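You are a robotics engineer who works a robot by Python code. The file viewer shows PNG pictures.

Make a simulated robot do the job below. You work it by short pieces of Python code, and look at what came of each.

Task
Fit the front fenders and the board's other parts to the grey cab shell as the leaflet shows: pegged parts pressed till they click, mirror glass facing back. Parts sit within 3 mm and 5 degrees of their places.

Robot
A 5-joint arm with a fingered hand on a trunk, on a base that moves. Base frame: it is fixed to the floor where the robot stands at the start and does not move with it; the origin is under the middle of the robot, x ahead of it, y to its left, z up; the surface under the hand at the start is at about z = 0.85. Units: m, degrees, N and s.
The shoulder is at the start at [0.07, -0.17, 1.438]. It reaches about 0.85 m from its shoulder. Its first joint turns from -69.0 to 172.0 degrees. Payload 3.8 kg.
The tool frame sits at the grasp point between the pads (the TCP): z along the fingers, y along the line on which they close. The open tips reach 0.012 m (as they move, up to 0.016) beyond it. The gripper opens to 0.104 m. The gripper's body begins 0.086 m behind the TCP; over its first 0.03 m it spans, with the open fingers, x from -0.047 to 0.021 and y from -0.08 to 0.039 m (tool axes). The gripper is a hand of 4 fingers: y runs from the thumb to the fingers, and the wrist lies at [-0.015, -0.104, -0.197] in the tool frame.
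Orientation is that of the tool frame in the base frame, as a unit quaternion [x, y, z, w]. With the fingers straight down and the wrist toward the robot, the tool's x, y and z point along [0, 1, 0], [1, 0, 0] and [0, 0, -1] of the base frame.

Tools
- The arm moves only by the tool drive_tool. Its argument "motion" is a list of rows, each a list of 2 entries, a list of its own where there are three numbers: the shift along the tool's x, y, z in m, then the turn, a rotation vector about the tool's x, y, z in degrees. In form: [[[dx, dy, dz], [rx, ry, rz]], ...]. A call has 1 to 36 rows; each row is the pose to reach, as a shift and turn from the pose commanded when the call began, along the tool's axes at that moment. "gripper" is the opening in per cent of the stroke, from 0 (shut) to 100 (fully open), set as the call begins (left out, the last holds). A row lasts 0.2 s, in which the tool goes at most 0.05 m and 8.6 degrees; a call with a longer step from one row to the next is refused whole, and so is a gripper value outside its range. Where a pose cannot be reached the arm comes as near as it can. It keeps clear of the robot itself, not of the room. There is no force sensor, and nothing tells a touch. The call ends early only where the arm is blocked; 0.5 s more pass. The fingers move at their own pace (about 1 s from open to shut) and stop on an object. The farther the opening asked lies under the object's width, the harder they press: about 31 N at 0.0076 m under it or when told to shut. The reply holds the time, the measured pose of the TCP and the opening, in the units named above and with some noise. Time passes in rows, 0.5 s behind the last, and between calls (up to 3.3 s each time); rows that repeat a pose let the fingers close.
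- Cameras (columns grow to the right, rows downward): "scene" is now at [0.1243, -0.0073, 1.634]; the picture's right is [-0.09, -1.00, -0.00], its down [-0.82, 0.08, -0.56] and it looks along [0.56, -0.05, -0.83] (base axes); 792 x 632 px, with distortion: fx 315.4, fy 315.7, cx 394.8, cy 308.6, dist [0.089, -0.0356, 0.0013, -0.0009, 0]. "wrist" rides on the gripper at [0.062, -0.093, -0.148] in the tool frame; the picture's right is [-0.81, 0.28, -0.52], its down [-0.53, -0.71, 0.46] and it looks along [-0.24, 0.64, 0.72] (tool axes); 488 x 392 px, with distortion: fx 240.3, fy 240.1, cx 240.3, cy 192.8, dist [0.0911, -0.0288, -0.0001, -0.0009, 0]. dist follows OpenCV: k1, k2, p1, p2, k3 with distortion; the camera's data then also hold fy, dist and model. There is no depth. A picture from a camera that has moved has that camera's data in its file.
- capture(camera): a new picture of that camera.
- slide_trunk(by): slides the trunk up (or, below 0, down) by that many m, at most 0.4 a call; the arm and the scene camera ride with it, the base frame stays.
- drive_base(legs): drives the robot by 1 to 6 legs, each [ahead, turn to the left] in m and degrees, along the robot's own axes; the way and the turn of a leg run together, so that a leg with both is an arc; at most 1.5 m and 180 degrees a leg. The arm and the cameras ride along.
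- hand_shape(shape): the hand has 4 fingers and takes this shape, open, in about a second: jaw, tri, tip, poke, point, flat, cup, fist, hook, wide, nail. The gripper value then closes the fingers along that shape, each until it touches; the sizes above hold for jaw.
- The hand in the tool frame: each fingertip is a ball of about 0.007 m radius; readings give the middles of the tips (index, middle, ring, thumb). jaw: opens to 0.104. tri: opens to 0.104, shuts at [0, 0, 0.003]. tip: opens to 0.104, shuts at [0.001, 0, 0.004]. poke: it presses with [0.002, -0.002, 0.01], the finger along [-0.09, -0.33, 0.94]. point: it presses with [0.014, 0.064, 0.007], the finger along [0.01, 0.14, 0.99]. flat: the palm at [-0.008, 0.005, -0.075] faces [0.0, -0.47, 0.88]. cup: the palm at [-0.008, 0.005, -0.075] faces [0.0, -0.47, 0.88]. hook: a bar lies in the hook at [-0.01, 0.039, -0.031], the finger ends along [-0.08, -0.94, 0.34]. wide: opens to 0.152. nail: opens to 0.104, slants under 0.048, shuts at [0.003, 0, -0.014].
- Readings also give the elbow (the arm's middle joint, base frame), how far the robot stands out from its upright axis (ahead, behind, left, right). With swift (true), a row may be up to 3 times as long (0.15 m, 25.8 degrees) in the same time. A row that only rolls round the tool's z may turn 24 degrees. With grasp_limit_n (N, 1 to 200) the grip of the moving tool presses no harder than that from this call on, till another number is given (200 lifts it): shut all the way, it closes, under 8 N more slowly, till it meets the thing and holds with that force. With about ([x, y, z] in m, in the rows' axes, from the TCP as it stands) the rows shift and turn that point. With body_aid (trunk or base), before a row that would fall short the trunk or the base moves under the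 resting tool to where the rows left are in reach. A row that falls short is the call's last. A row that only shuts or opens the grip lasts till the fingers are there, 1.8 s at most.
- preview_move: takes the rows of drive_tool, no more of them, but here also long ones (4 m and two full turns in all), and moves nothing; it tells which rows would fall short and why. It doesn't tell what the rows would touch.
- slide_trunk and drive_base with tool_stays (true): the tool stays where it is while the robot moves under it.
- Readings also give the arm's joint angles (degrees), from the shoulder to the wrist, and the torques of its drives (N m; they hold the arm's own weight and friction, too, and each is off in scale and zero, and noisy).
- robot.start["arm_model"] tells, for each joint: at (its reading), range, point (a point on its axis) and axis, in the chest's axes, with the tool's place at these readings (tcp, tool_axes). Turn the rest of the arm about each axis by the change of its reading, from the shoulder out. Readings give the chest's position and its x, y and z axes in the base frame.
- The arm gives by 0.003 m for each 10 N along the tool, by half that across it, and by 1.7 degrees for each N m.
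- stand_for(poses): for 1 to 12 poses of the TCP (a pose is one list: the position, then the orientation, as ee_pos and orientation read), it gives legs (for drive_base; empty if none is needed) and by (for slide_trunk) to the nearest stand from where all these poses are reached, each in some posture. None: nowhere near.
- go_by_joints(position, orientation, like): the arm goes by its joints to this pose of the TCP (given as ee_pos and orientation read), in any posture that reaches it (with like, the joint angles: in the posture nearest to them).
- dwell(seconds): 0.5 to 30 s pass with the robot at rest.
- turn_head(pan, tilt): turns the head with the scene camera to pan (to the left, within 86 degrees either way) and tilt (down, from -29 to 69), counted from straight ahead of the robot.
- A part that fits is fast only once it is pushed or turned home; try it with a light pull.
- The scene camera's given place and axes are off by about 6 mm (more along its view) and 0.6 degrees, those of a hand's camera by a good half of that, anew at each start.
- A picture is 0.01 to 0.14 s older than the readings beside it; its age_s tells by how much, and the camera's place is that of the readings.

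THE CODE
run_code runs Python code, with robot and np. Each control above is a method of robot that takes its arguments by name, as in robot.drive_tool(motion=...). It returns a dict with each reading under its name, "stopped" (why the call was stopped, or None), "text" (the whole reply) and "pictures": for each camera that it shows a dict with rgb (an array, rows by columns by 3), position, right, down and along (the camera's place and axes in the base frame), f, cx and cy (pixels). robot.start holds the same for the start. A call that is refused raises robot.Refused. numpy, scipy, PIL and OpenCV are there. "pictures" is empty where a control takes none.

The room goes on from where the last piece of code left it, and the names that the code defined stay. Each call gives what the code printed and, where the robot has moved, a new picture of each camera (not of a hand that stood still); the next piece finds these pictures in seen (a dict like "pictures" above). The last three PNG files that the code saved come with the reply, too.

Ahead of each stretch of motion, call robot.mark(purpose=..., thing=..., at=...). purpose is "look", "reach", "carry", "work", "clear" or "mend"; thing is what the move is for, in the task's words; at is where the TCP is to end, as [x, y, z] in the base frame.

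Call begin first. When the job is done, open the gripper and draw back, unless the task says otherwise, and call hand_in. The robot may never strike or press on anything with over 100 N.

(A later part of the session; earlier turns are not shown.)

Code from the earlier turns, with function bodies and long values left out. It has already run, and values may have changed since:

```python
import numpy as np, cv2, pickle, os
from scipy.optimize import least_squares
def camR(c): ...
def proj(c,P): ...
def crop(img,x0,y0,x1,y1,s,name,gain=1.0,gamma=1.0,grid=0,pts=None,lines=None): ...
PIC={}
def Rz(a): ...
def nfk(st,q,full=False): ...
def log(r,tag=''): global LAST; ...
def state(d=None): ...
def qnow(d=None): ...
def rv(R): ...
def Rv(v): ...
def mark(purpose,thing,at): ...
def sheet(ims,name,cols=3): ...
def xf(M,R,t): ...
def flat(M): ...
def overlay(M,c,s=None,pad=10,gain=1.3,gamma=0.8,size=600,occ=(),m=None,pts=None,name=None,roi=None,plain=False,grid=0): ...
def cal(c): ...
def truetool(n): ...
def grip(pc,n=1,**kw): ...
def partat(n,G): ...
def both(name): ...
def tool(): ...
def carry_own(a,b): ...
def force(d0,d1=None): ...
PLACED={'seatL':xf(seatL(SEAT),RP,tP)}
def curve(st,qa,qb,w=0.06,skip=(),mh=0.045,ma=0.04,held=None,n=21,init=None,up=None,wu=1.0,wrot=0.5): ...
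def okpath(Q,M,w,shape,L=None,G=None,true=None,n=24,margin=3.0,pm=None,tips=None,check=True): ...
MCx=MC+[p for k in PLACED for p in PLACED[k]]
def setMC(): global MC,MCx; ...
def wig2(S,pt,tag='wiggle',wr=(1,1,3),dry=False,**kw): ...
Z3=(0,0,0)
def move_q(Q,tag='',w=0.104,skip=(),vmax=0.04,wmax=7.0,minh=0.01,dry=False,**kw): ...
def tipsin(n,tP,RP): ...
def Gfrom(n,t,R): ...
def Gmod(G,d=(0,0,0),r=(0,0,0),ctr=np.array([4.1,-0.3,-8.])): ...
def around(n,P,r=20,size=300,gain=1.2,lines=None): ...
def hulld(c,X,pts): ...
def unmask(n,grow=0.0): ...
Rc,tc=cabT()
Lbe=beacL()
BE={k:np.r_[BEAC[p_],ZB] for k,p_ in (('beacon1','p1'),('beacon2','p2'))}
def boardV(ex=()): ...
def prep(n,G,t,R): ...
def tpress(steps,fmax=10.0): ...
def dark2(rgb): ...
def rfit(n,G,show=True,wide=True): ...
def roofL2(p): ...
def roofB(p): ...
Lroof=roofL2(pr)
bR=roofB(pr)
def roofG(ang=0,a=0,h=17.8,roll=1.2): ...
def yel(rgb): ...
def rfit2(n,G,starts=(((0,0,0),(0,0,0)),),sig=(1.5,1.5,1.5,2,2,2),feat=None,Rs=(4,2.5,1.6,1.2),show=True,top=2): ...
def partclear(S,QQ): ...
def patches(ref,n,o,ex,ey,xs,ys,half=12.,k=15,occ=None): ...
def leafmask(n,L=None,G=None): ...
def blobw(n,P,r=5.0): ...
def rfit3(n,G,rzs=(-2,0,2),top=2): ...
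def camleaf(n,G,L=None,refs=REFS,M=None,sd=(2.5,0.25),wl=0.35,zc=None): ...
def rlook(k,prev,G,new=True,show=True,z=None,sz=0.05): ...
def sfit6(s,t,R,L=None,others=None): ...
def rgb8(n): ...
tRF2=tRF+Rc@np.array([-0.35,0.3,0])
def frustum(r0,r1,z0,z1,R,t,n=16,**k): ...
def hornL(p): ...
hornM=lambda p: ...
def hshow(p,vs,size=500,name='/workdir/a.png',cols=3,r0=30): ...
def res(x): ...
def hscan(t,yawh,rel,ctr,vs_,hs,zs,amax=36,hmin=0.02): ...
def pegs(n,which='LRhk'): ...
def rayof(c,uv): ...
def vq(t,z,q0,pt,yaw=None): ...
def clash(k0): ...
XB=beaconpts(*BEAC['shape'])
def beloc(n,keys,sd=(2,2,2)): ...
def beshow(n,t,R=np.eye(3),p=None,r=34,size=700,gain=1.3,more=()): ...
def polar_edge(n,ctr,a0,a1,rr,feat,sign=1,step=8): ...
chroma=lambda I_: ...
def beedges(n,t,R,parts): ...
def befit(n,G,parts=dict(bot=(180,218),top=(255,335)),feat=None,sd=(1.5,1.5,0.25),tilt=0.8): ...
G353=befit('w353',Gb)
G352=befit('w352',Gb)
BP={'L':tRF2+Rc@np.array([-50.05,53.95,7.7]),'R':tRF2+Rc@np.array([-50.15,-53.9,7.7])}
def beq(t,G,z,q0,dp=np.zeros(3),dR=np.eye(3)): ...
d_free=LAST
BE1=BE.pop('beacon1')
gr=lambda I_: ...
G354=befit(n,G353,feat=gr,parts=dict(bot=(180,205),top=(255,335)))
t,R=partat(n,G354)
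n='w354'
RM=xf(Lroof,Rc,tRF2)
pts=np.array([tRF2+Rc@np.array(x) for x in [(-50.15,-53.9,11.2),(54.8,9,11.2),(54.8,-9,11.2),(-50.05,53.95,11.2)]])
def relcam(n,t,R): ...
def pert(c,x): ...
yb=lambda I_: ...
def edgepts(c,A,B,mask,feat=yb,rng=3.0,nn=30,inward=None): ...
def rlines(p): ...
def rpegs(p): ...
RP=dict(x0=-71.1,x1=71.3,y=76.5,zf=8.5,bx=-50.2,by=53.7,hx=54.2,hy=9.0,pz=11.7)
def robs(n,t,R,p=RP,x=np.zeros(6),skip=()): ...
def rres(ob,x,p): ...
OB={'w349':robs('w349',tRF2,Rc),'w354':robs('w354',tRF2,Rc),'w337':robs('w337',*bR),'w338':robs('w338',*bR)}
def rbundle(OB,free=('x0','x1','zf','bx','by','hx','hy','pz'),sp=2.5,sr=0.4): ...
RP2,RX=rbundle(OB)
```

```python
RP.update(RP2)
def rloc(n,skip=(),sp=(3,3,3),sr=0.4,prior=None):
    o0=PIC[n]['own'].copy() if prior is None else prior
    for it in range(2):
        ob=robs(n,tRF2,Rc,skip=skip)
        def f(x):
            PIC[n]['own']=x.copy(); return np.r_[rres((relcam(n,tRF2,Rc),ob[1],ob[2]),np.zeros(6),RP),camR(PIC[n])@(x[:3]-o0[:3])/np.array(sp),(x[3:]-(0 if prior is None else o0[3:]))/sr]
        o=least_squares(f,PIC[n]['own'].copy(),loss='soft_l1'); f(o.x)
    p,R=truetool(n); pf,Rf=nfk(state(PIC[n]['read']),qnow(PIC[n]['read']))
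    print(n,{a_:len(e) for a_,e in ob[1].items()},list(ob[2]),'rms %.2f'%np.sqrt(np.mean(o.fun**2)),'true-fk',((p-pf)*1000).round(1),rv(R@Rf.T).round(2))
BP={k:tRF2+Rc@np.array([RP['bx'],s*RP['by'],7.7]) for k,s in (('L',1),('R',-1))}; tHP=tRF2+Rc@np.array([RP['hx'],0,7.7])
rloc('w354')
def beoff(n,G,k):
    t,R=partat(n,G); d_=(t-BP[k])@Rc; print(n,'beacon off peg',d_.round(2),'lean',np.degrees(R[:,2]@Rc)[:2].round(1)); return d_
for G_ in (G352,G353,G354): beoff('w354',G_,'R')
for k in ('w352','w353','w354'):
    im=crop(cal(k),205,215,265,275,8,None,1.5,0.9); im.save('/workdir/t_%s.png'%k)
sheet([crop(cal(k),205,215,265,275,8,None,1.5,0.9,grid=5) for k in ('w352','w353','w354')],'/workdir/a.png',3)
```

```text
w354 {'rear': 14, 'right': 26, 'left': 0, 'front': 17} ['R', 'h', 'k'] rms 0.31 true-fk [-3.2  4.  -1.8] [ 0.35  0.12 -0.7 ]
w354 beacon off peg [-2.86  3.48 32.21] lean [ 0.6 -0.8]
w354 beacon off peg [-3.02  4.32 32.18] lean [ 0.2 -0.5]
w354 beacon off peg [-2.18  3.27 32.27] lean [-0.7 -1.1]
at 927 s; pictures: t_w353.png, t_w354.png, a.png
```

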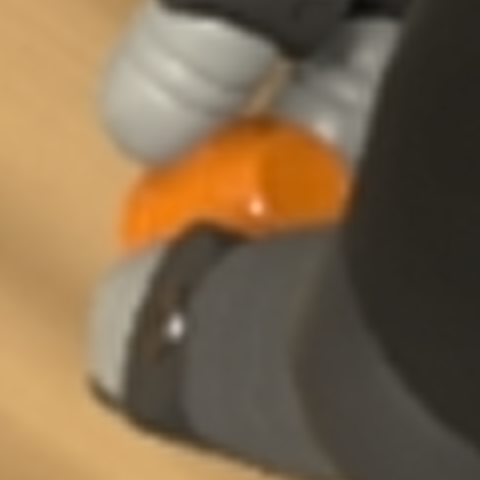

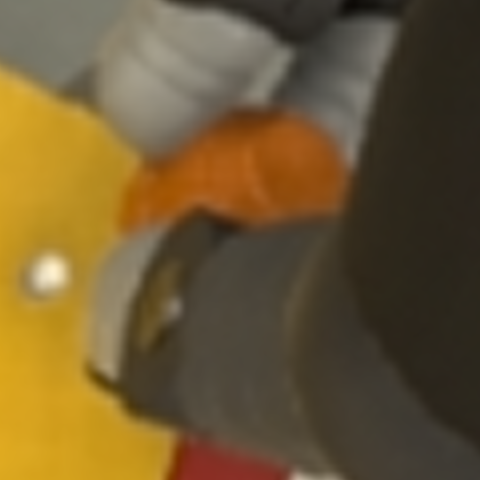

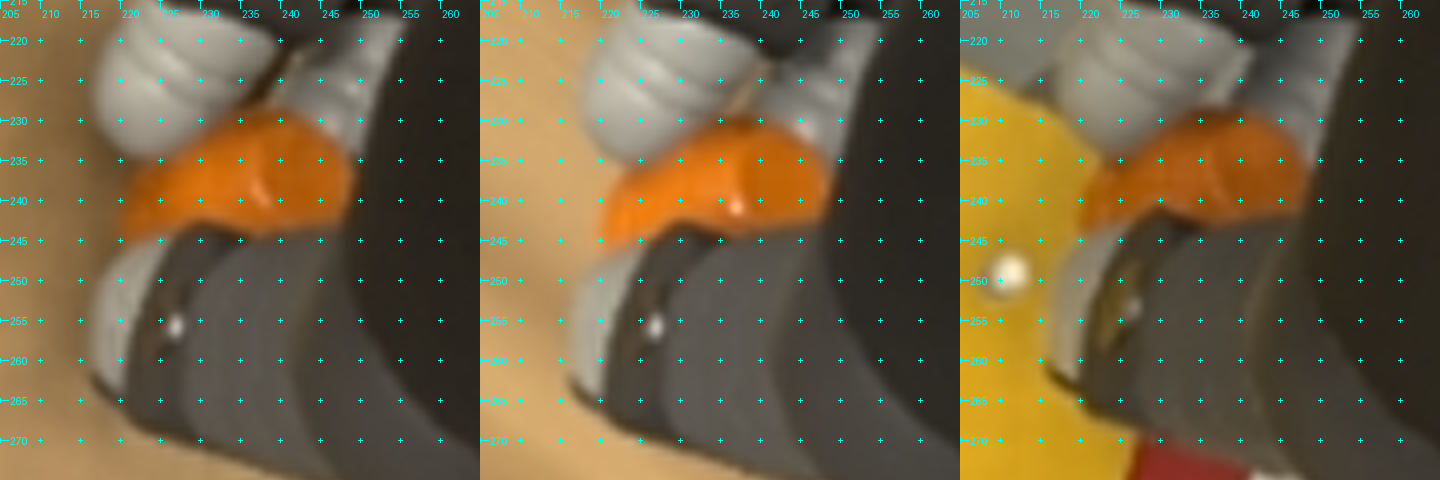

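```python
def belook(k,prev,G,key,skip=None,new=True):
    n='w'+k
    if new: both(k)
    PIC[n]['own']=carry_own(prev,n); PIC[n]['own'][3:]=PIC[prev]['own'][3:]
    rloc(n,skip=(key,) if skip is None else skip,prior=PIC[n]['own'].copy(),sp=(1.5,1.5,1.2),sr=0.15)
    G2=befit(n,G,feat=gr,parts=dict(top=(235,335)),sd=(1,1,0.1),tilt=0.3); G2=befit2(n,G2); beoff(n,G2,key); print(LAST['fingertips'],'force',force(d_free))
    t,R=partat(n,G2); pg=proj(cal(n),np.array([BP[key]+[2.15*np.cos(a_),2.15*np.sin(a_),4.8] for a_ in np.linspace(0,6.3,16)])/1000)
    sheet([beshow(n,t,R,r=30,gain=1.6,more=befit.E+[(pg,(0,255,255))]),around('s'+k,BP[key]+[0,0,10],r=26,size=700,gain=1.4)],'/workdir/a.png',2); return n,G2
def befit2(n,G,sd=(1.0,1.0,0.15),tilt=0.5):
    t,R=partat(n,G); c=cal(n); cb=proj(c,(t+R@np.array([0,0,0.5]))[None]/1000)[0]; ct=proj(c,(t+R@np.array([0,0,18.97]))[None]/1000)[0]
    E_=[(polar_edge(n,cb,188,218,(6.5,12.5),lambda I_:I_[...,0]-I_[...,1]*1.25,step=5),0.),(polar_edge(n,ct,235,335,(4.5,12),chroma,step=5),-0.2)]
    Gx=lambda x:Gmod(G,x[:3],np.r_[x[3:],0],ctr=np.array([0,0,3.5]))
    def f(x):
        t,R=partat(n,Gx(x)); return np.r_[np.concatenate([hulld(c,XB@R.T+t,p)-b_ for p,b_ in E_])/0.35,x[:3]/np.array(sd),x[3:]/tilt]
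    o=least_squares(f,np.zeros(5),loss='soft_l1'); G2=Gx(o.x); print(n,'in hand',G2[0].round(2),'change',o.x.round(2),'mad %.2f'%(0.35*np.median(np.abs(o.fun)))); befit.E=[(p,(0,0,255)) for p,_ in E_]; return G2
G354=befit2('w354',(G354[0],G352[1])); d_=beoff('w354',G354,'R')
mark('work','beacon',(BP['R']+[0,0,15])/1000)
r=wig2([(Rc@np.array([-d_[0],-d_[1],-2.0]),Z3)],G354[0]/1000,'aim',wr=(1,1,0.01))
r=log(robot.slide_trunk(by=-0.021),'trunk'); d_free=LAST
n,G355=belook('355','w354',G354,'R')
```

```text
w354 in hand [-0.4  -0.13 14.66] change [-0.39 -0.32 -0.02  0.04  0.39] mad 0.12
w354 beacon off peg [-2.46  3.63 32.29] lean [ 0.2 -0.8]
planned turn [ 0.02 -0.    0.86] shift [ 2.4 -3.7 -2. ]
aim went [ 2.2 -3.7 -2.6] [-0.02  0.06  0.96] w 0.0086 None
w355 {'rear': 13, 'right': 24, 'left': 0, 'front': 15} ['h', 'k'] rms 0.22 true-fk [-4.1  4.5 -2.5] [ 0.33  0.26 -0.72]
w355 in hand [-0.81 -0.06 14.65] change [-0.4   0.08 -0.    0.01 -0.  ] mad 0.08
w355 in hand [-0.6  -0.43 14.65] change [ 0.13 -0.37 -0.01  0.05  0.38] mad 0.08
w355 beacon off peg [-1.42  0.21 10.2 ] lean [ 0.  -0.7]
[[0.0092, 0.0067, 0.0044], [-0.0078, 0.0125, 0.0038], [-0.025, -0.0042, -0.066], [0.0015, -0.013, 0.0032]] force [0. 0. 0.]
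at 928 s; pictures: scene, wrist, a.png
```

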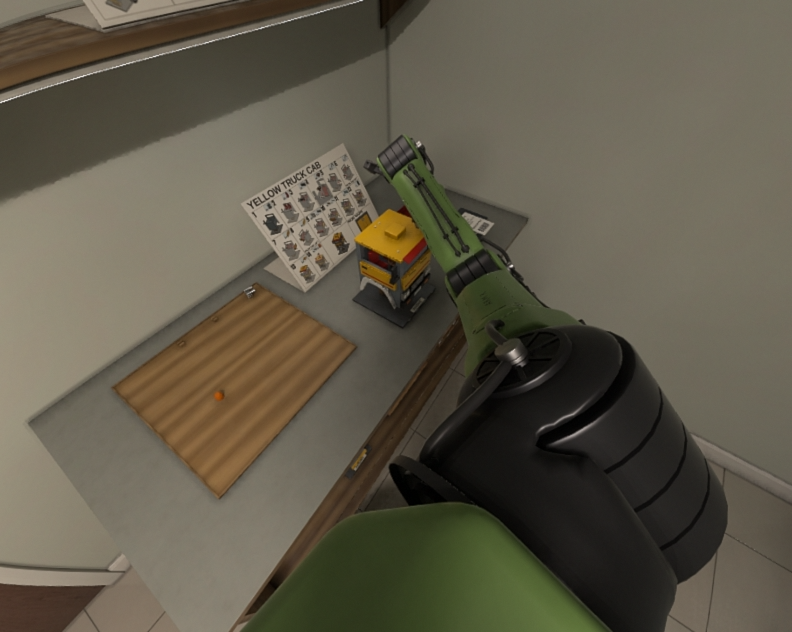

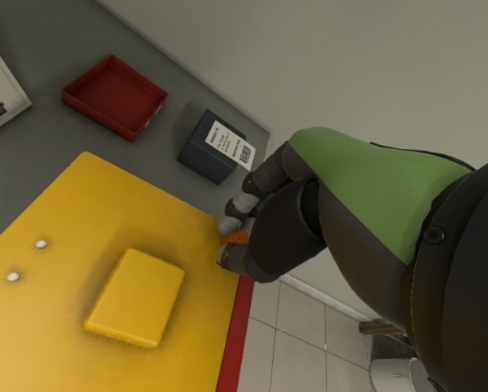

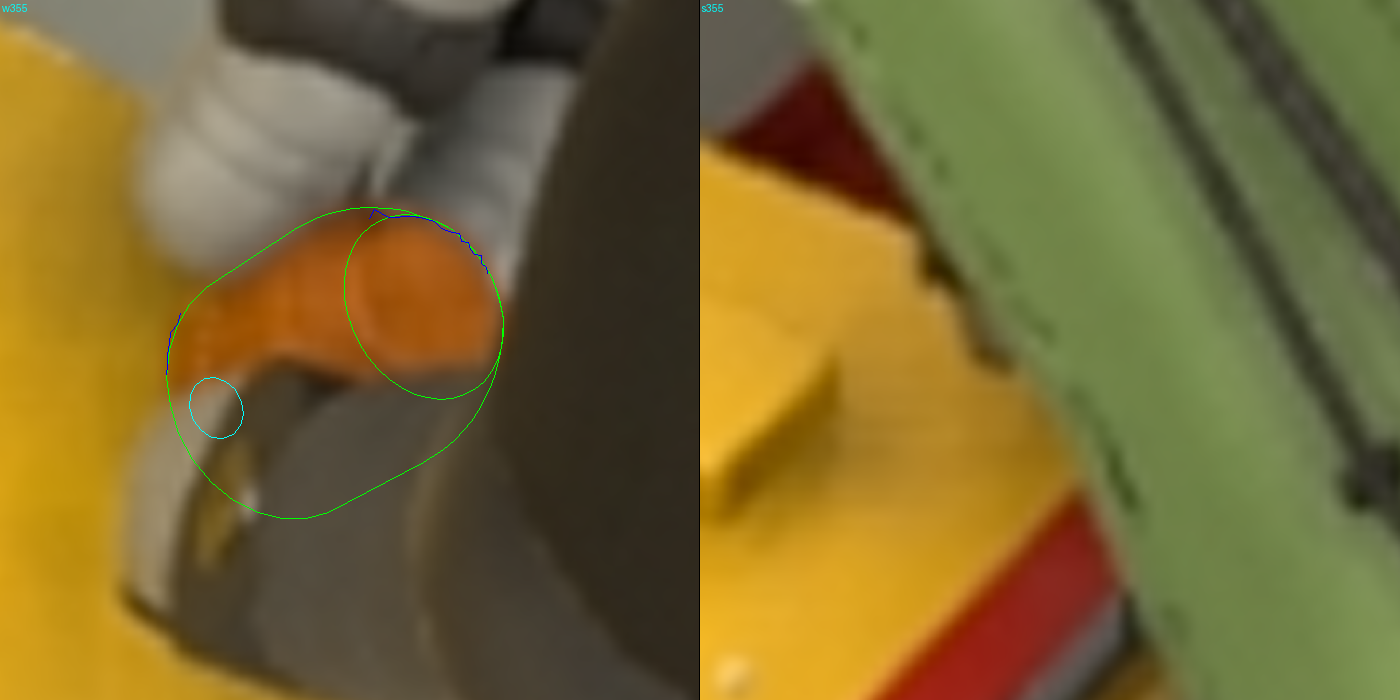

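```python
print(state())
r=wig2([(Rc@np.array([1.25,-0.15,-2.0]),Z3)],G355[0]/1000,'aim',wr=(1,1,0.01)); d_free=LAST
n,G356=belook('356','w355',G355,'R'); d_=beoff(n,G356,'R')
if np.hypot(*d_[:2])<0.8:
    r=log(robot.slide_trunk(by=float(-(d_[2]-2.2)/1000)),'trunk'); print('lowered',force(d_free),state())
    n,G357=belook('357','w356',G356,'R')
```

```text
[ 0.0241  0.0185 -9.4245  1.4281]
planned turn [0.01 0.   0.44] shift [ 1.2 -0.2 -2. ]
aim went [ 1.3  0.  -3.4] [0.09 0.12 0.47] w 0.0085 None
w356 {'rear': 13, 'right': 23, 'left': 0, 'front': 15} ['h', 'k'] rms 0.51 true-fk [-3.9  4.5 -1.8] [ 0.35  0.31 -0.83]
w356 in hand [-0.75 -0.15 14.65] change [-0.15  0.29 -0.    0.02 -0.01] mad 0.10
w356 in hand [-0.57 -0.45 14.64] change [ 0.15 -0.3  -0.    0.02  0.19] mad 0.08
w356 beacon off peg [0.09 0.29 7.45] lean [-0.  -0.8]
[[0.0092, 0.0067, 0.0044], [-0.0078, 0.0125, 0.0038], [-0.025, -0.0042, -0.066], [0.0015, -0.013, 0.0032]] force [0. 0. 0.]
w356 beacon off peg [0.09 0.29 7.45] lean [-0.  -0.8]
lowered [ 0.3 -0.2 -0.2] [ 0.024   0.0182 -9.4245  1.4224]
w357 {'rear': 13, 'right': 23, 'left': 0, 'front': 14} ['h', 'k'] rms 0.31 true-fk [-4.4  4.3 -1.9] [ 0.44  0.4  -0.9 ]
w357 in hand [-0.99 -0.31 14.64] change [-0.42  0.14 -0.    0.03 -0.02] mad 0.15
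w357 in hand [-0.76 -0.57 14.64] change [ 0.19 -0.24 -0.01  0.05  0.22] mad 0.09
w357 beacon off peg [-0.2  -0.05  2.56] lean [-0.2 -0.9]
[[0.0092, 0.0067, 0.0044], [-0.0078, 0.0125, 0.0038], [-0.025, -0.0042, -0.066], [0.0015, -0.013, 0.0032]] force [ 0.3 -0.2 -0.2]
at 930 s; pictures: scene, wrist, a.png
```

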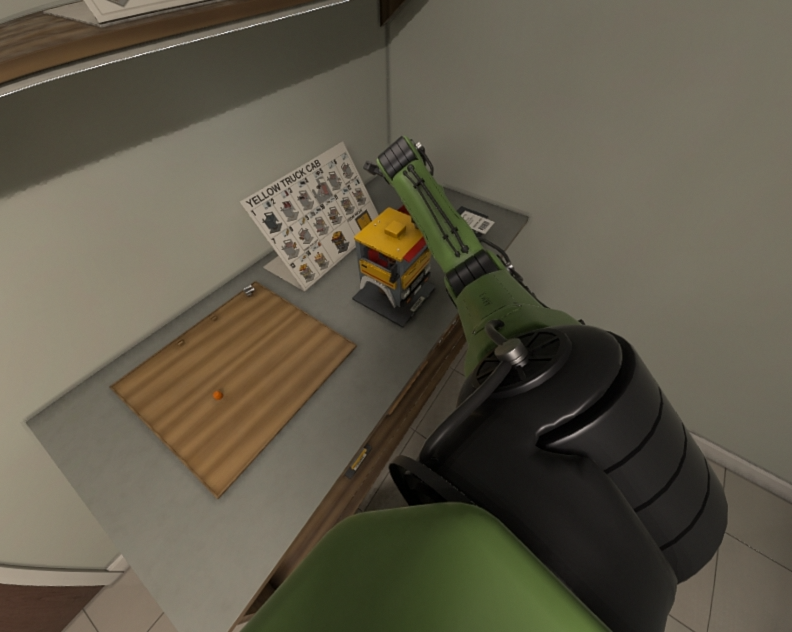

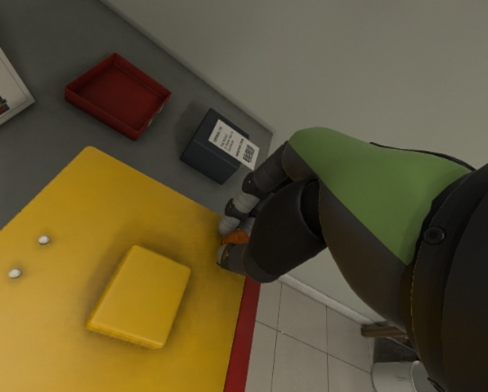

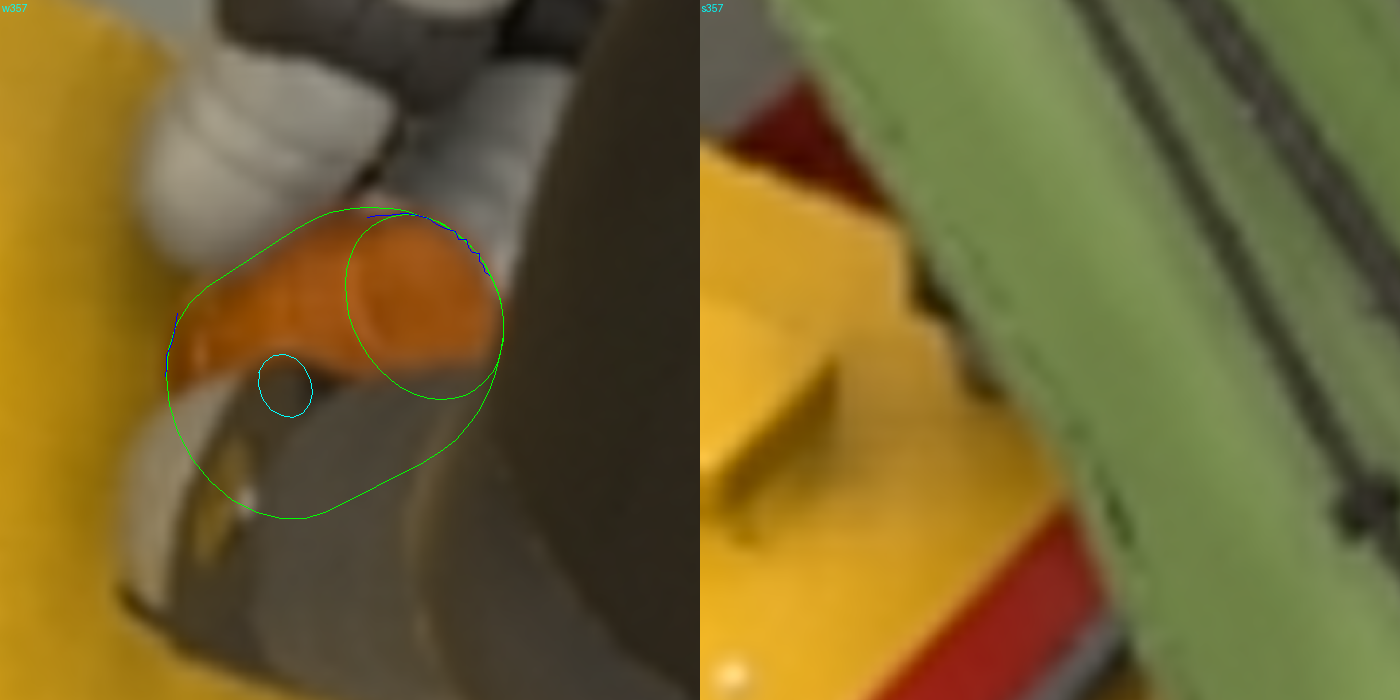

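```python
r=grip(0,1,grasp_limit_n=11); print(force(d_free))
tot=tpress((2.0,1.5,1.5,1.2,1.2,1.0),fmax=10)
n,G358=belook('358','w357',G357,'R')
```

```text
grip None 0.0085 [[0.0092, 0.0067, 0.0044], [-0.0088, 0.0125, 0.0035], [-0.025, -0.0042, -0.066], [0.0011, -0.0126, 0.0028]]
[ 0.  -0.1 -0. ]
down 2.0 [-0.2 -1.4 -0.9] [0.0092, 0.0067, 0.0044] [0.0003, -0.0137, 0.0032] None
down 3.5 [ 0.4 -1.7 -1.4] [0.0093, 0.0062, 0.0044] [0.0003, -0.0137, 0.0032] None
down 5.0 [ 0.4 -0.8 -3.7] [0.0093, 0.0062, 0.0044] [0.0003, -0.0137, 0.0032] None
down 6.2 [ 0.1 -0.1 -4.4] [0.0093, 0.0062, 0.0044] [0.0003, -0.0137, 0.0032] None
down 7.4 [-0.1 -0.8 -5.8] [0.0093, 0.0062, 0.0044] [0.0003, -0.0137, 0.0032] None
down 8.4 [ 0.1 -1.9 -8.2] [0.0093, 0.0062, 0.0044] [0.0003, -0.0137, 0.0032] None
w358 {'rear': 0, 'right': 24, 'left': 0, 'front': 0} [] rms 0.19 true-fk [-6.6  5.1 -1.5] [ 0.39  0.35 -0.87]
w358 in hand [-1.42  0.32 14.63] change [-0.65  0.89 -0.01  0.02 -0.01] mad 0.09
w358 in hand [-1.3  -0.08 14.63] change [ 0.07 -0.37 -0.01  0.12  0.28] mad 0.17
w358 beacon off peg [-3.99  0.58  0.4 ] lean [-0.7 -0.9]
[[0.0093, 0.0062, 0.0044], [-0.0095, 0.0109, 0.0029], [-0.025, -0.0042, -0.066], [0.0003, -0.0137, 0.0032]] force [ 0.1 -1.9 -8.2]
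at 933 s; pictures: scene, wrist, a.png
```

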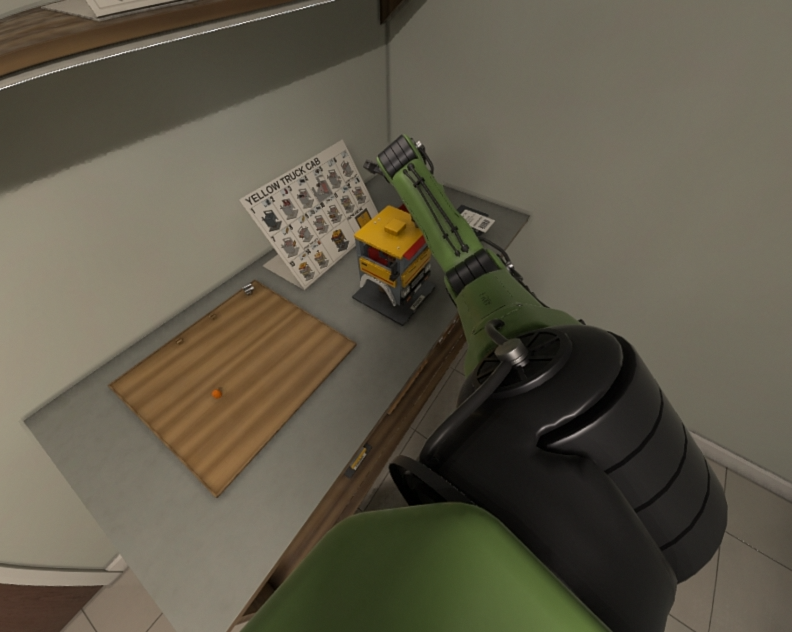

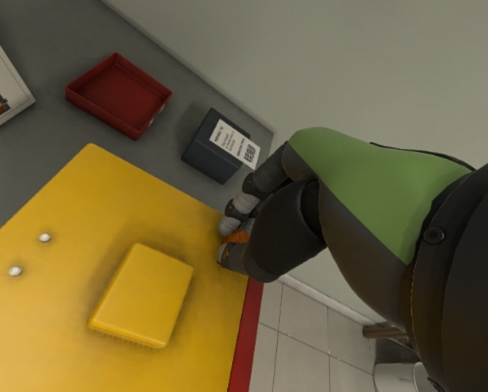

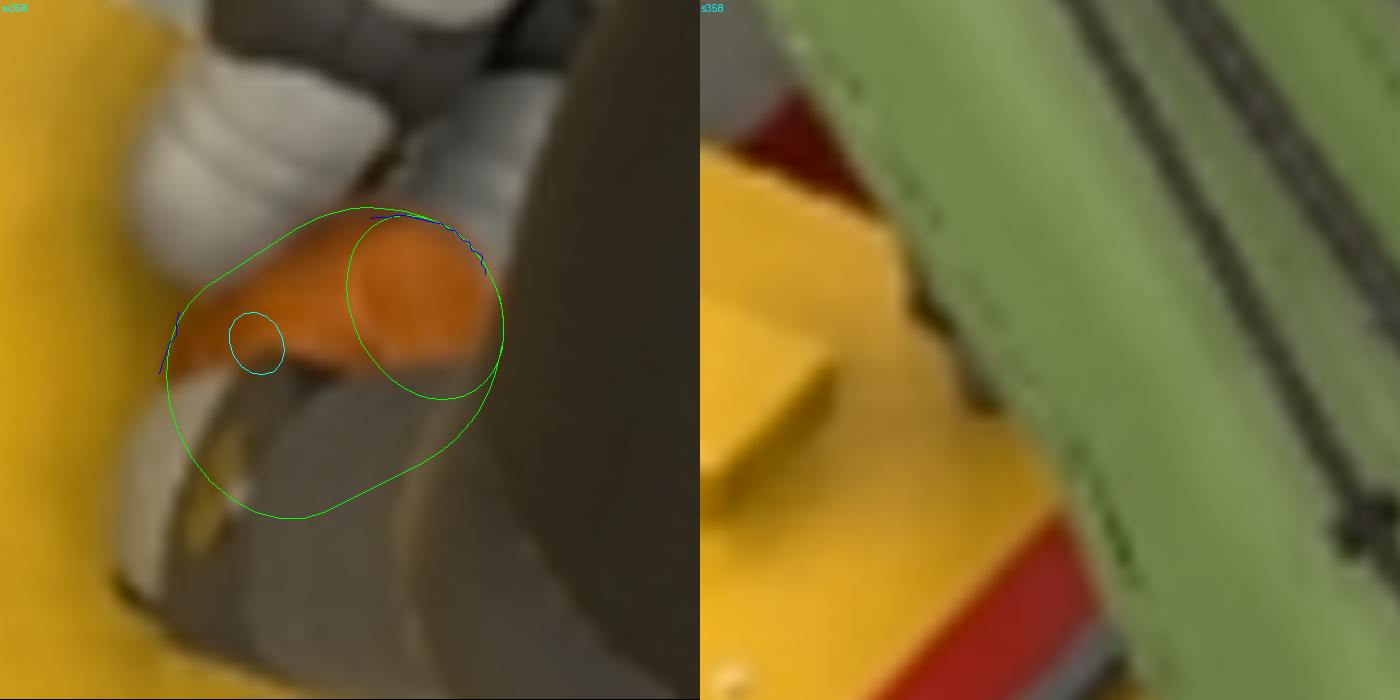

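```python
def rseed(n,keys='hk'):
    """shift the camera so that the pegs fall on their blobs"""
    Ps=[tRF2+Rc@rpegs(RP)[k] for k in keys]; U=[blobw(n,P,r=8.0) for P in Ps]; o0=PIC[n]['own'].copy()
    def f(x):
        PIC[n]['own']=o0+np.r_[camR(PIC[n]).T@x,0,0,0]; return np.r_[(proj(cal(n),np.array(Ps)/1000)-np.array(U)).ravel()/0.4,x/np.array([2,2,1.])]
    o=least_squares(f,np.zeros(3)); f(o.x); print('seed',o.x.round(1))
n='w358'; PIC[n]['own']=carry_own('w357',n); PIC[n]['own'][3:]=PIC['w357']['own'][3:]; rseed(n); rloc(n,skip=('R',),prior=PIC[n]['own'].copy(),sp=(2,2,2),sr=0.3)
beoff(n,G358,'R'); beoff(n,G357,'R')
for k in ('w356','w357','w358'): print(k,((truetool(k)[0]*1000-BP['R'])@Rc).round(2),PIC[k]['read']['ee_pos'],state(PIC[k]['read'])[3].round(4))
```

```text
seed [ 3.4 -2.1 -0. ]
w358 {'rear': 13, 'right': 23, 'left': 0, 'front': 14} ['h', 'k'] rms 0.15 true-fk [-3.   4.  -2.9] [ 0.3   0.3  -0.78]
w358 beacon off peg [-0.31 -0.49 -0.96] lean [-0.7 -0.8]
w358 beacon off peg [ 0.26 -0.04 -0.99] lean [-0.5 -0.7]
w356 [ 1.02 -0.27 22.08] [0.6214, -0.4859, 1.117] 1.4281
w357 [ 0.92 -0.75 17.17] [0.6206, -0.4865, 1.1112] 1.4224
w358 [ 1.32 -0.68 13.63] [0.6217, -0.4848, 1.1072] 1.4177
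at 933 s; pictures: none, as the robot has not moved
```

```python
tot=tpress((1.2,1.0),fmax=10.5)
r=log(robot.slide_trunk(by=(4.6+tot)/1000),'ease'); print('ease',force(d_free))
r=grip(0,1,grasp_limit_n=3.5)
for s_ in (0.003,0.002,0.002):
    r=log(robot.slide_trunk(by=s_),'light pull'); f=force(d_free); print('pull',f,r['fingertips'][1],r['fingertips'][3],r['ee_pos'][2])
    if f[2]>2.6: break
both('359'); n='w359'; PIC[n]['own']=carry_own('w357',n); PIC[n]['own'][3:]=PIC['w357']['own'][3:]; rseed(n); rloc(n,skip=('R',),prior=PIC[n]['own'].copy(),sp=(2,2,2),sr=0.3)
print(((truetool(n)[0]*1000-BP['R'])@Rc).round(2))
sheet([beshow(k,BP['R'],r=30,gain=1.6) for k in ('w358','w359')],'/workdir/a.png',2)
```

```text
down 1.2 [-1.5 -0.2 -7. ] [0.0093, 0.0062, 0.0044] [0.0003, -0.0134, 0.0028] None
down 2.2 [-1.2 -0.6 -9.2] [0.0093, 0.0062, 0.0044] [0.0003, -0.0134, 0.0028] None
ease [-1.1 -0.  -1.4]
grip None 0.0079 [[0.0093, 0.0062, 0.0044], [-0.0086, 0.012, 0.0041], [-0.025, -0.0042, -0.066], [-0.0004, -0.0134, 0.0034]]
pull [-1.  -0.1  1.1] [-0.0086, 0.012, 0.0041] [0.0005, -0.0149, 0.0036] 1.1094
pull [-1.  -0.1  3.8] [-0.0086, 0.012, 0.0041] [0.0005, -0.0149, 0.0036] 1.1098
seed [ 1.8 -2.2 -0.2]
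w359 {'rear': 13, 'right': 23, 'left': 0, 'front': 14} ['h', 'k'] rms 0.14 true-fk [-4.6  3.9 -3.3] [ 0.47  0.39 -0.73]
[ 1.37 -0.96 15.52]
at 937 s; pictures: scene, wrist, a.png
```

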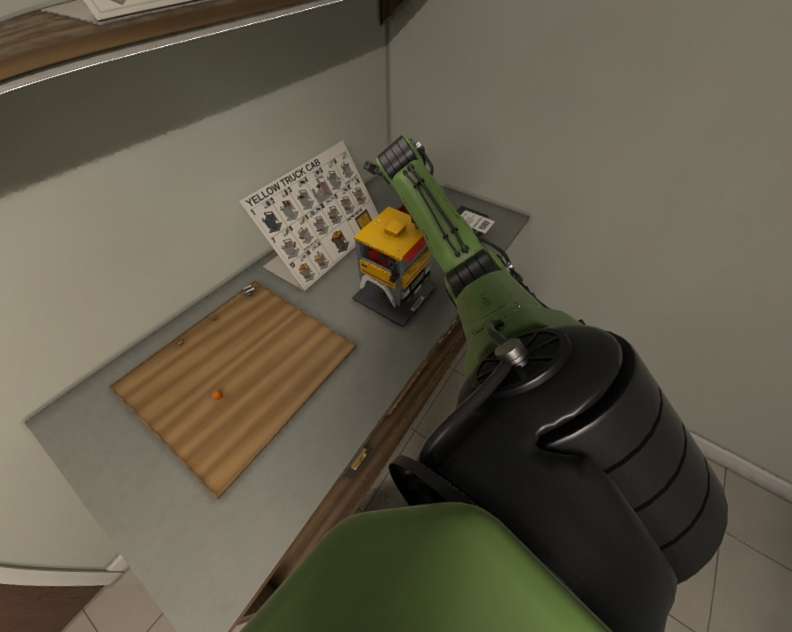

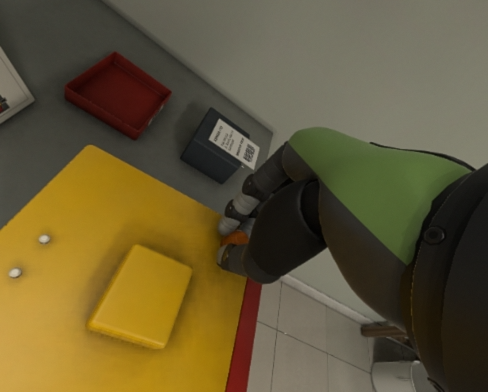

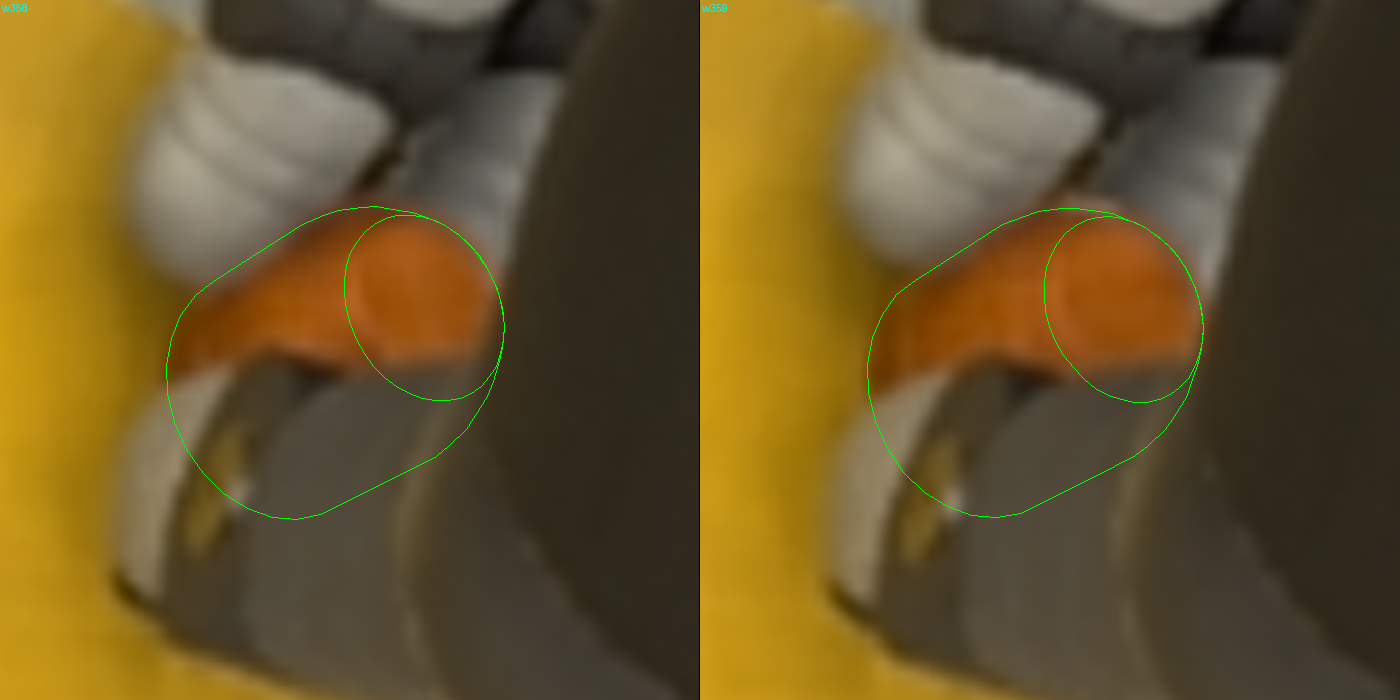

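```python
mark('clear','beacon',tool()[0]+[0,0,0.032])
r=grip(42,1,grasp_limit_n=200)
r=log(robot.slide_trunk(by=0.031),'trunk'); print(state(),qnow())
both('360'); n='w360'; PIC[n]['own']=PIC['w354']['own'].copy(); rseed(n); rloc(n,skip=('R',),prior=PIC[n]['own'].copy(),sp=(2,2,2),sr=0.3)
sheet([beshow(n,BP['R'],r=30,gain=1.4),around('s360',BP['R']+[0,0,10],r=26,size=700,gain=1.4)],'/workdir/a.png',2)
PLACED['beaconR']=xf(Lbe,np.eye(3),BP['R']); setMC()
st_=state(); BM=np.array([0.8,1.0,3.5])
qg=vq(BE['beacon2']+[0,0,11.3+2.6],1.405,[32,-13,47,-45,-18],BM); print(qg)
Q=curve(st_,qnow(),qg,w=0.045,skip=(),mh=0.04,init=[(10,0,0,0,0)])
P_,R_=nfk(np.broadcast_to(st_,(40,4)),np.array(Q)); print((P_[1::4]*1000).round().tolist())
okpath(Q,MCx+boardV(),42,'tri',n=60,margin=12)
mark('reach','beacon',(BE['beacon2']+[0,0,15])/1000)
r=move_q(Q,'to beacon',w=0.045,skip=('cab',)); assert not r['stopped']; d_free=LAST
both('361'); n='w361'; PIC[n]['own']=np.r_[camR(PIC[n]).T@np.array([0,-0.3,-2.6]),0,0,0]; unmask(n,0)
D_=beloc(n,['beacon2'],sd=(2,2,0.7)); print(tipsin(n,BE['beacon2'],np.eye(3)),Gfrom(n,BE['beacon2'],np.eye(3))[0].round(2))
overlay(boardV(),n,size=1100,name='/workdir/b.png',roi=(0,0,488,392))
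```

```text
grip None 0.0442 [[0.0092, 0.0289, 0.0045], [-0.009, 0.0287, 0.0039], [-0.0249, -0.0067, -0.0569], [-0.0003, -0.0296, 0.0033]]
[ 0.0241  0.0184 -9.4188  1.4539] [ 36.4  42.3  68.2 -94.4  61.6]
seed [-0.4 -0.2 -0.2]
w360 {'rear': 14, 'right': 30, 'left': 0, 'front': 13} ['h', 'k'] rms 0.17 true-fk [-3.7  3.7 -2.3] [ 0.39  0.23 -0.76]
[ 32.4988 -13.0472  47.2501 -44.8721 -18.4437]
[[473.0, -630.0, 1156.0], [525.0, -587.0, 1176.0], [570.0, -538.0, 1174.0], [606.0, -480.0, 1147.0], [630.0, -416.0, 1103.0], [643.0, -353.0, 1059.0], [651.0, -294.0, 1023.0], [657.0, -238.0, 993.0], [660.0, -179.0, 963.0], [656.0, -112.0, 933.0]]
room {} qm 10.0
[20] rows {'hand': 0.032, 'at': 0.99, 'arm': 0.07, 'self': 0.083, 'qm': 10.0} every row is in reach
t 944.3 stop None | st [ 0.0241  0.0189 -9.4245  1.4539] q [ 32.4 -12.9  47.3 -44.8 -18.5] 
  tcp [ 0.6512 -0.0781  0.9191] y [ 0.9761  0.2174 -0.0017] z [-0.0015 -0.0014 -1.    ] w 0.0442 tri
w361 shift [ 0.77 -0.68 -0.13  0.06] [65] mad 0.115
([-0.5, -3.5, 62.6], [[25.5, 13.5, 57.6], [-29.6, -8.5, 58.9]], [-0.1, 0.1, 102.6]) [ 3.42  1.28 62.63]
at 944 s; pictures: scene, wrist, a.png, b.png
```

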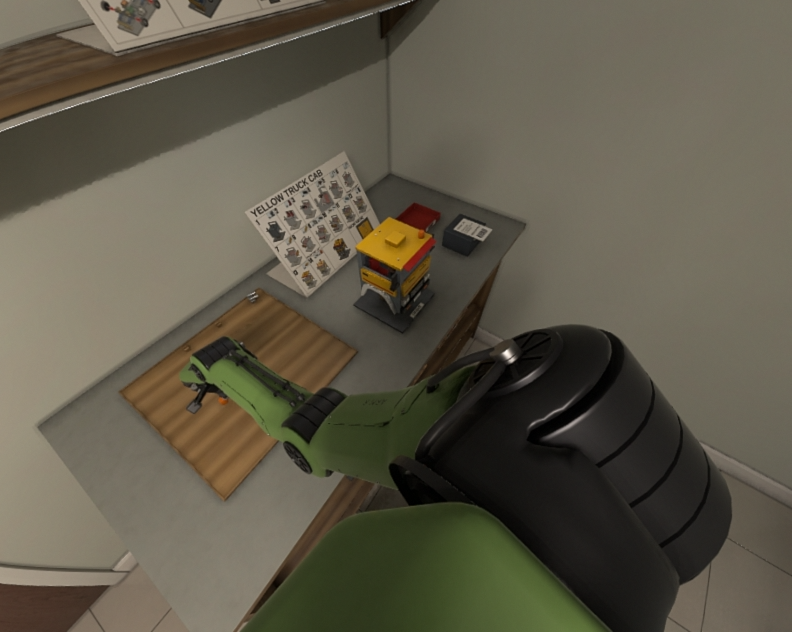

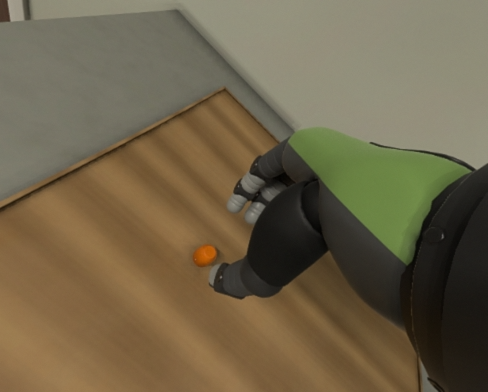

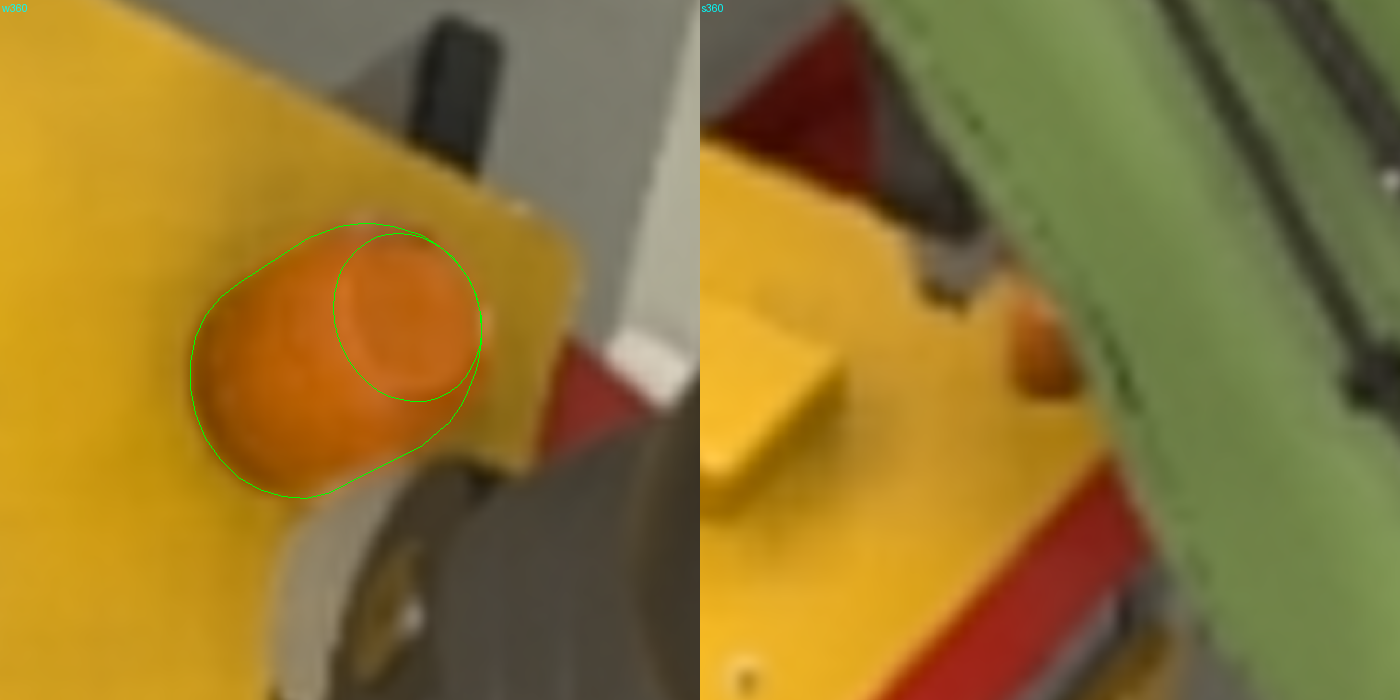

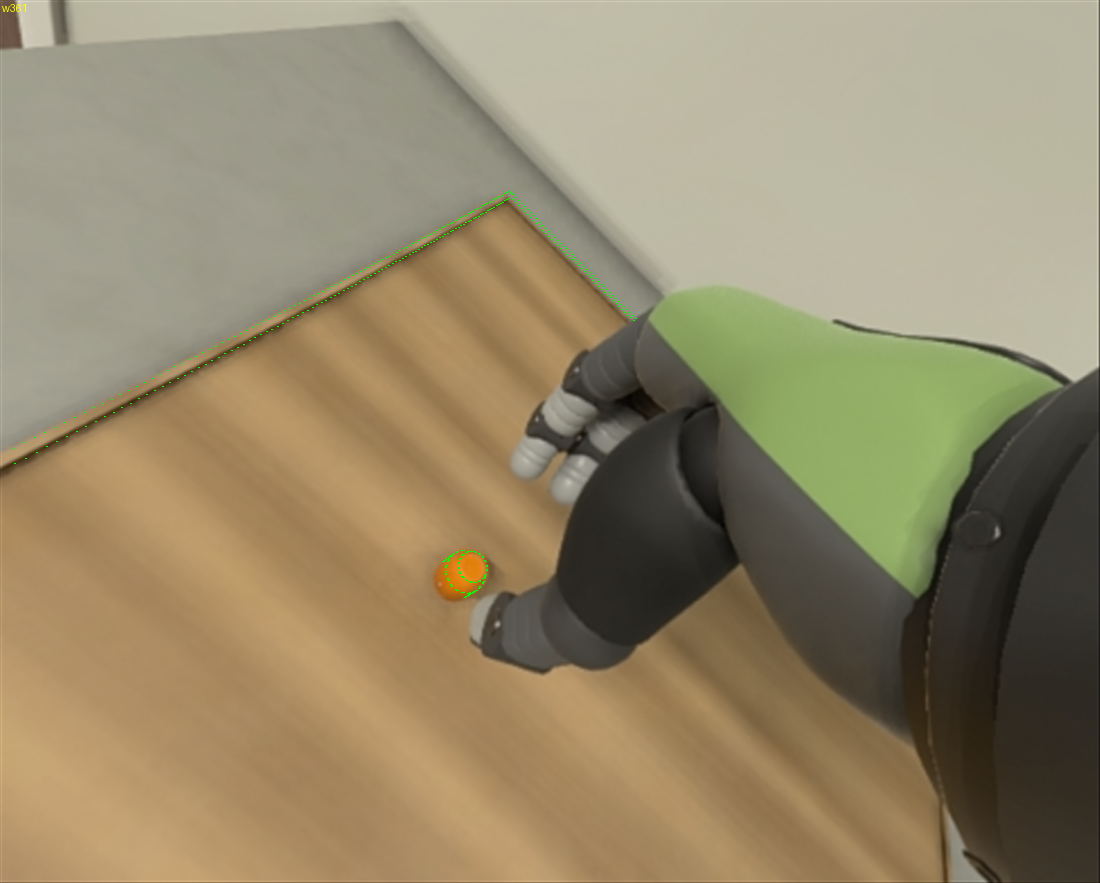

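```python
Rt_=truetool('w361')[1]
r=wig2([(Rt_@np.array([2.3,-0.2,0])+[0,0,-3.],Z3)],BM/1000,'aim',wr=(1,1,0.01)); d_free=LAST
h_=(nfk(state(),qnow())[0][2]-nfk(state(PIC['w361']['read']),qnow(PIC['w361']['read']))[0][2])*1000+58.3
r=log(robot.slide_trunk(by=float(-(h_-12.3)/1000)),'trunk'); print(h_,force(d_free),r['fingertips'])
both('362'); n='w362'; PIC[n]['own']=carry_own('w361',n); unmask(n,0); D_=beloc(n,['beacon2'],sd=(1.2,1.2,1.0))
print(tipsin(n,BE['beacon2'],np.eye(3)),Gfrom(n,BE['beacon2'],np.eye(3))[0].round(2))
for k in ('w350','w351','w352','w361','w362'): print(k,PIC[k]['read']['ee_pos'][2],round(nfk(state(PIC[k]['read']),qnow(PIC[k]['read']))[0][2]*1000,1),round(truetool(k)[0][2]*1000,1))
sheet([beshow('w351',BE1),beshow(n,BE['beacon2'])],'/workdir/a.png',2)
```

```text
planned turn [-0.    0.    0.21] shift [-0.7  2.2 -3. ]
aim went [-0.7  3.7 -3.2] [0.2  0.08 0.09] w 0.0442 None
55.145370003746734 [ 0.1 -0.3 -0.4] [[0.0092, 0.0289, 0.0045], [-0.009, 0.0287, 0.0039], [-0.0244, -0.0069, -0.0547], [-0.0003, -0.0296, 0.0033]]
w362 shift [ 0.17 -0.66  0.34 -0.  ] [77] mad 0.125
([-0.5, -1.1, 17.5], [[25.5, 15.8, 12.5], [-29.6, -6.2, 13.7]], [-0.1, 0.0, 102.5]) [ 1.01  0.69 17.51]
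w350 0.9045 905.7 902.9
w351 0.8708 870.2 869.4
w352 0.8692 868.5 867.3
w361 0.9191 917.9 915.1
w362 0.8729 872.4 870.0
at 946 s; pictures: scene, wrist, a.png
```

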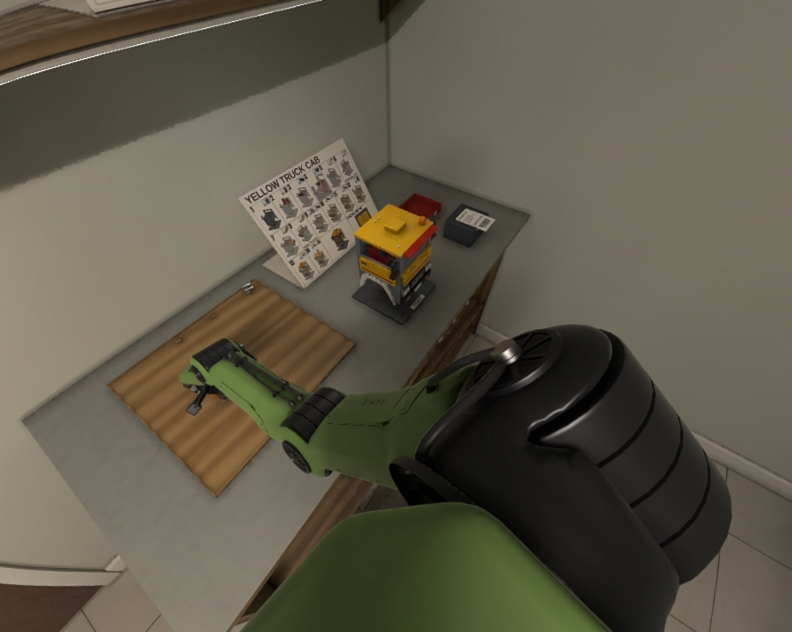

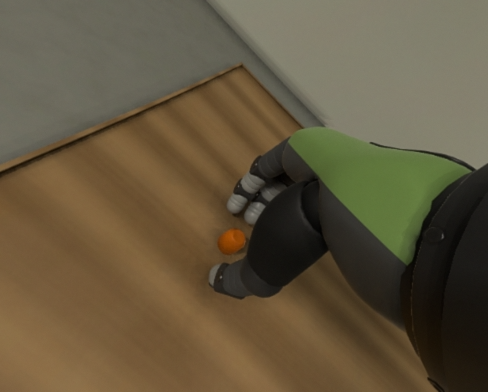

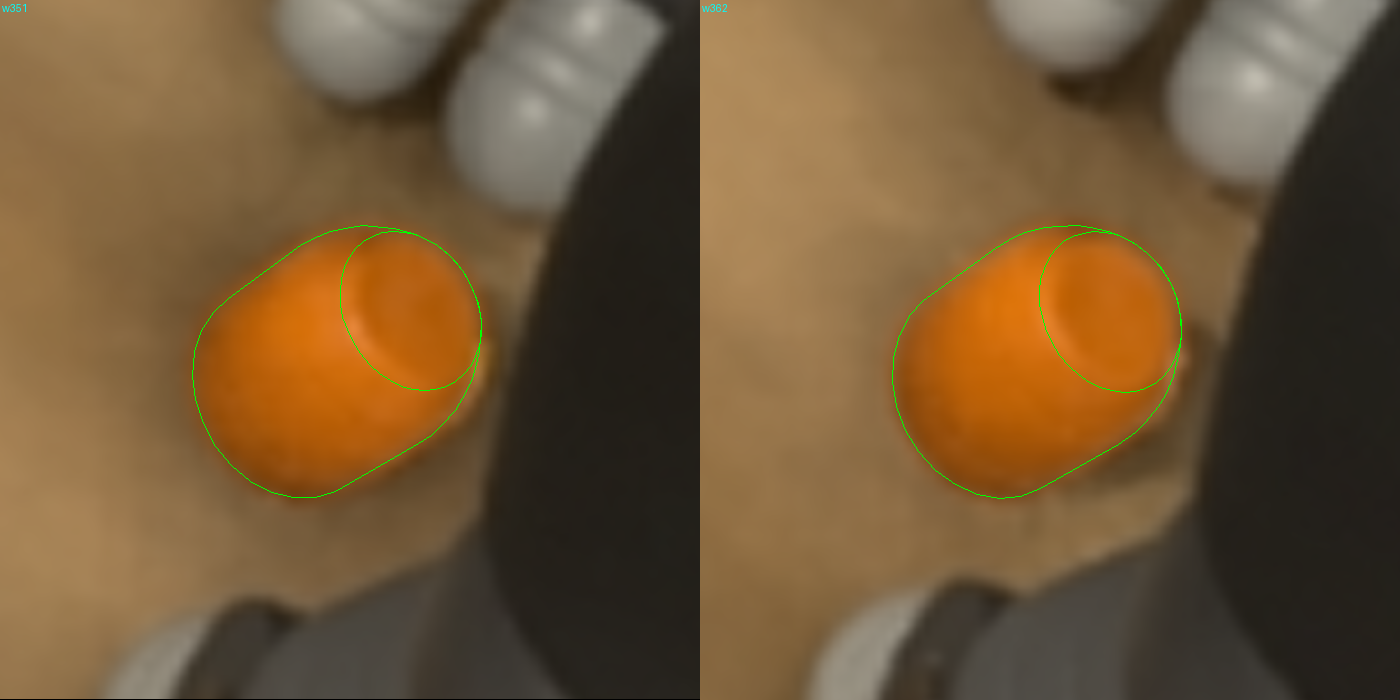

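```python
r=log(robot.slide_trunk(by=-0.003),'trunk'); print(force(d_free),r['ee_pos'][2]); d_free=LAST
both('363'); n='w363'; PIC[n]['own']=carry_own('w362',n); unmask(n,0); D_=beloc(n,['beacon2'],sd=(1.2,1.2,1.0)); G363=Gfrom(n,BE['beacon2'],np.eye(3)); print(G363[0].round(2))
r=grip(0,1,grasp_limit_n=6); print(force(d_free))
both('364'); n='w364'; PIC[n]['own']=carry_own('w363',n); unmask(n,0)
G364=befit2(n,(np.array([-0.4,0,G363[0][2]]),G363[1]),sd=(2,2,0.1)); G364=befit2(n,G364); print(LAST['fingertips'])
sheet([beshow('w352',*partat('w352',G352),r=26,gain=1.5),beshow(n,*partat(n,G364),r=26,gain=1.5,more=befit.E)],'/workdir/a.png',2)
```

```text
[ 0.6 -0.3 -1.7] 0.8706
w363 shift [-1.51  0.44 -1.55  0.05] [78] mad 0.095
[ 1.18  0.54 14.82]
grip None 0.012 [[0.0089, 0.0121, 0.0033], [-0.0078, 0.0142, 0.0041], [-0.0248, -0.0069, -0.0599], [0.0004, -0.0114, 0.0034]]
[-1.   0.   1.5]
w364 in hand [ 0.75  1.72 14.8 ] change [ 1.08  1.77 -0.02  0.28  0.34] mad 0.20
w364 in hand [ 1.04  1.88 14.79] change [ 0.26  0.16 -0.01  0.01  0.15] mad 0.13
[[0.0089, 0.0121, 0.0033], [-0.0078, 0.0142, 0.0041], [-0.0248, -0.0069, -0.0599], [0.0004, -0.0114, 0.0034]]
at 949 s; pictures: scene, wrist, a.png
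```

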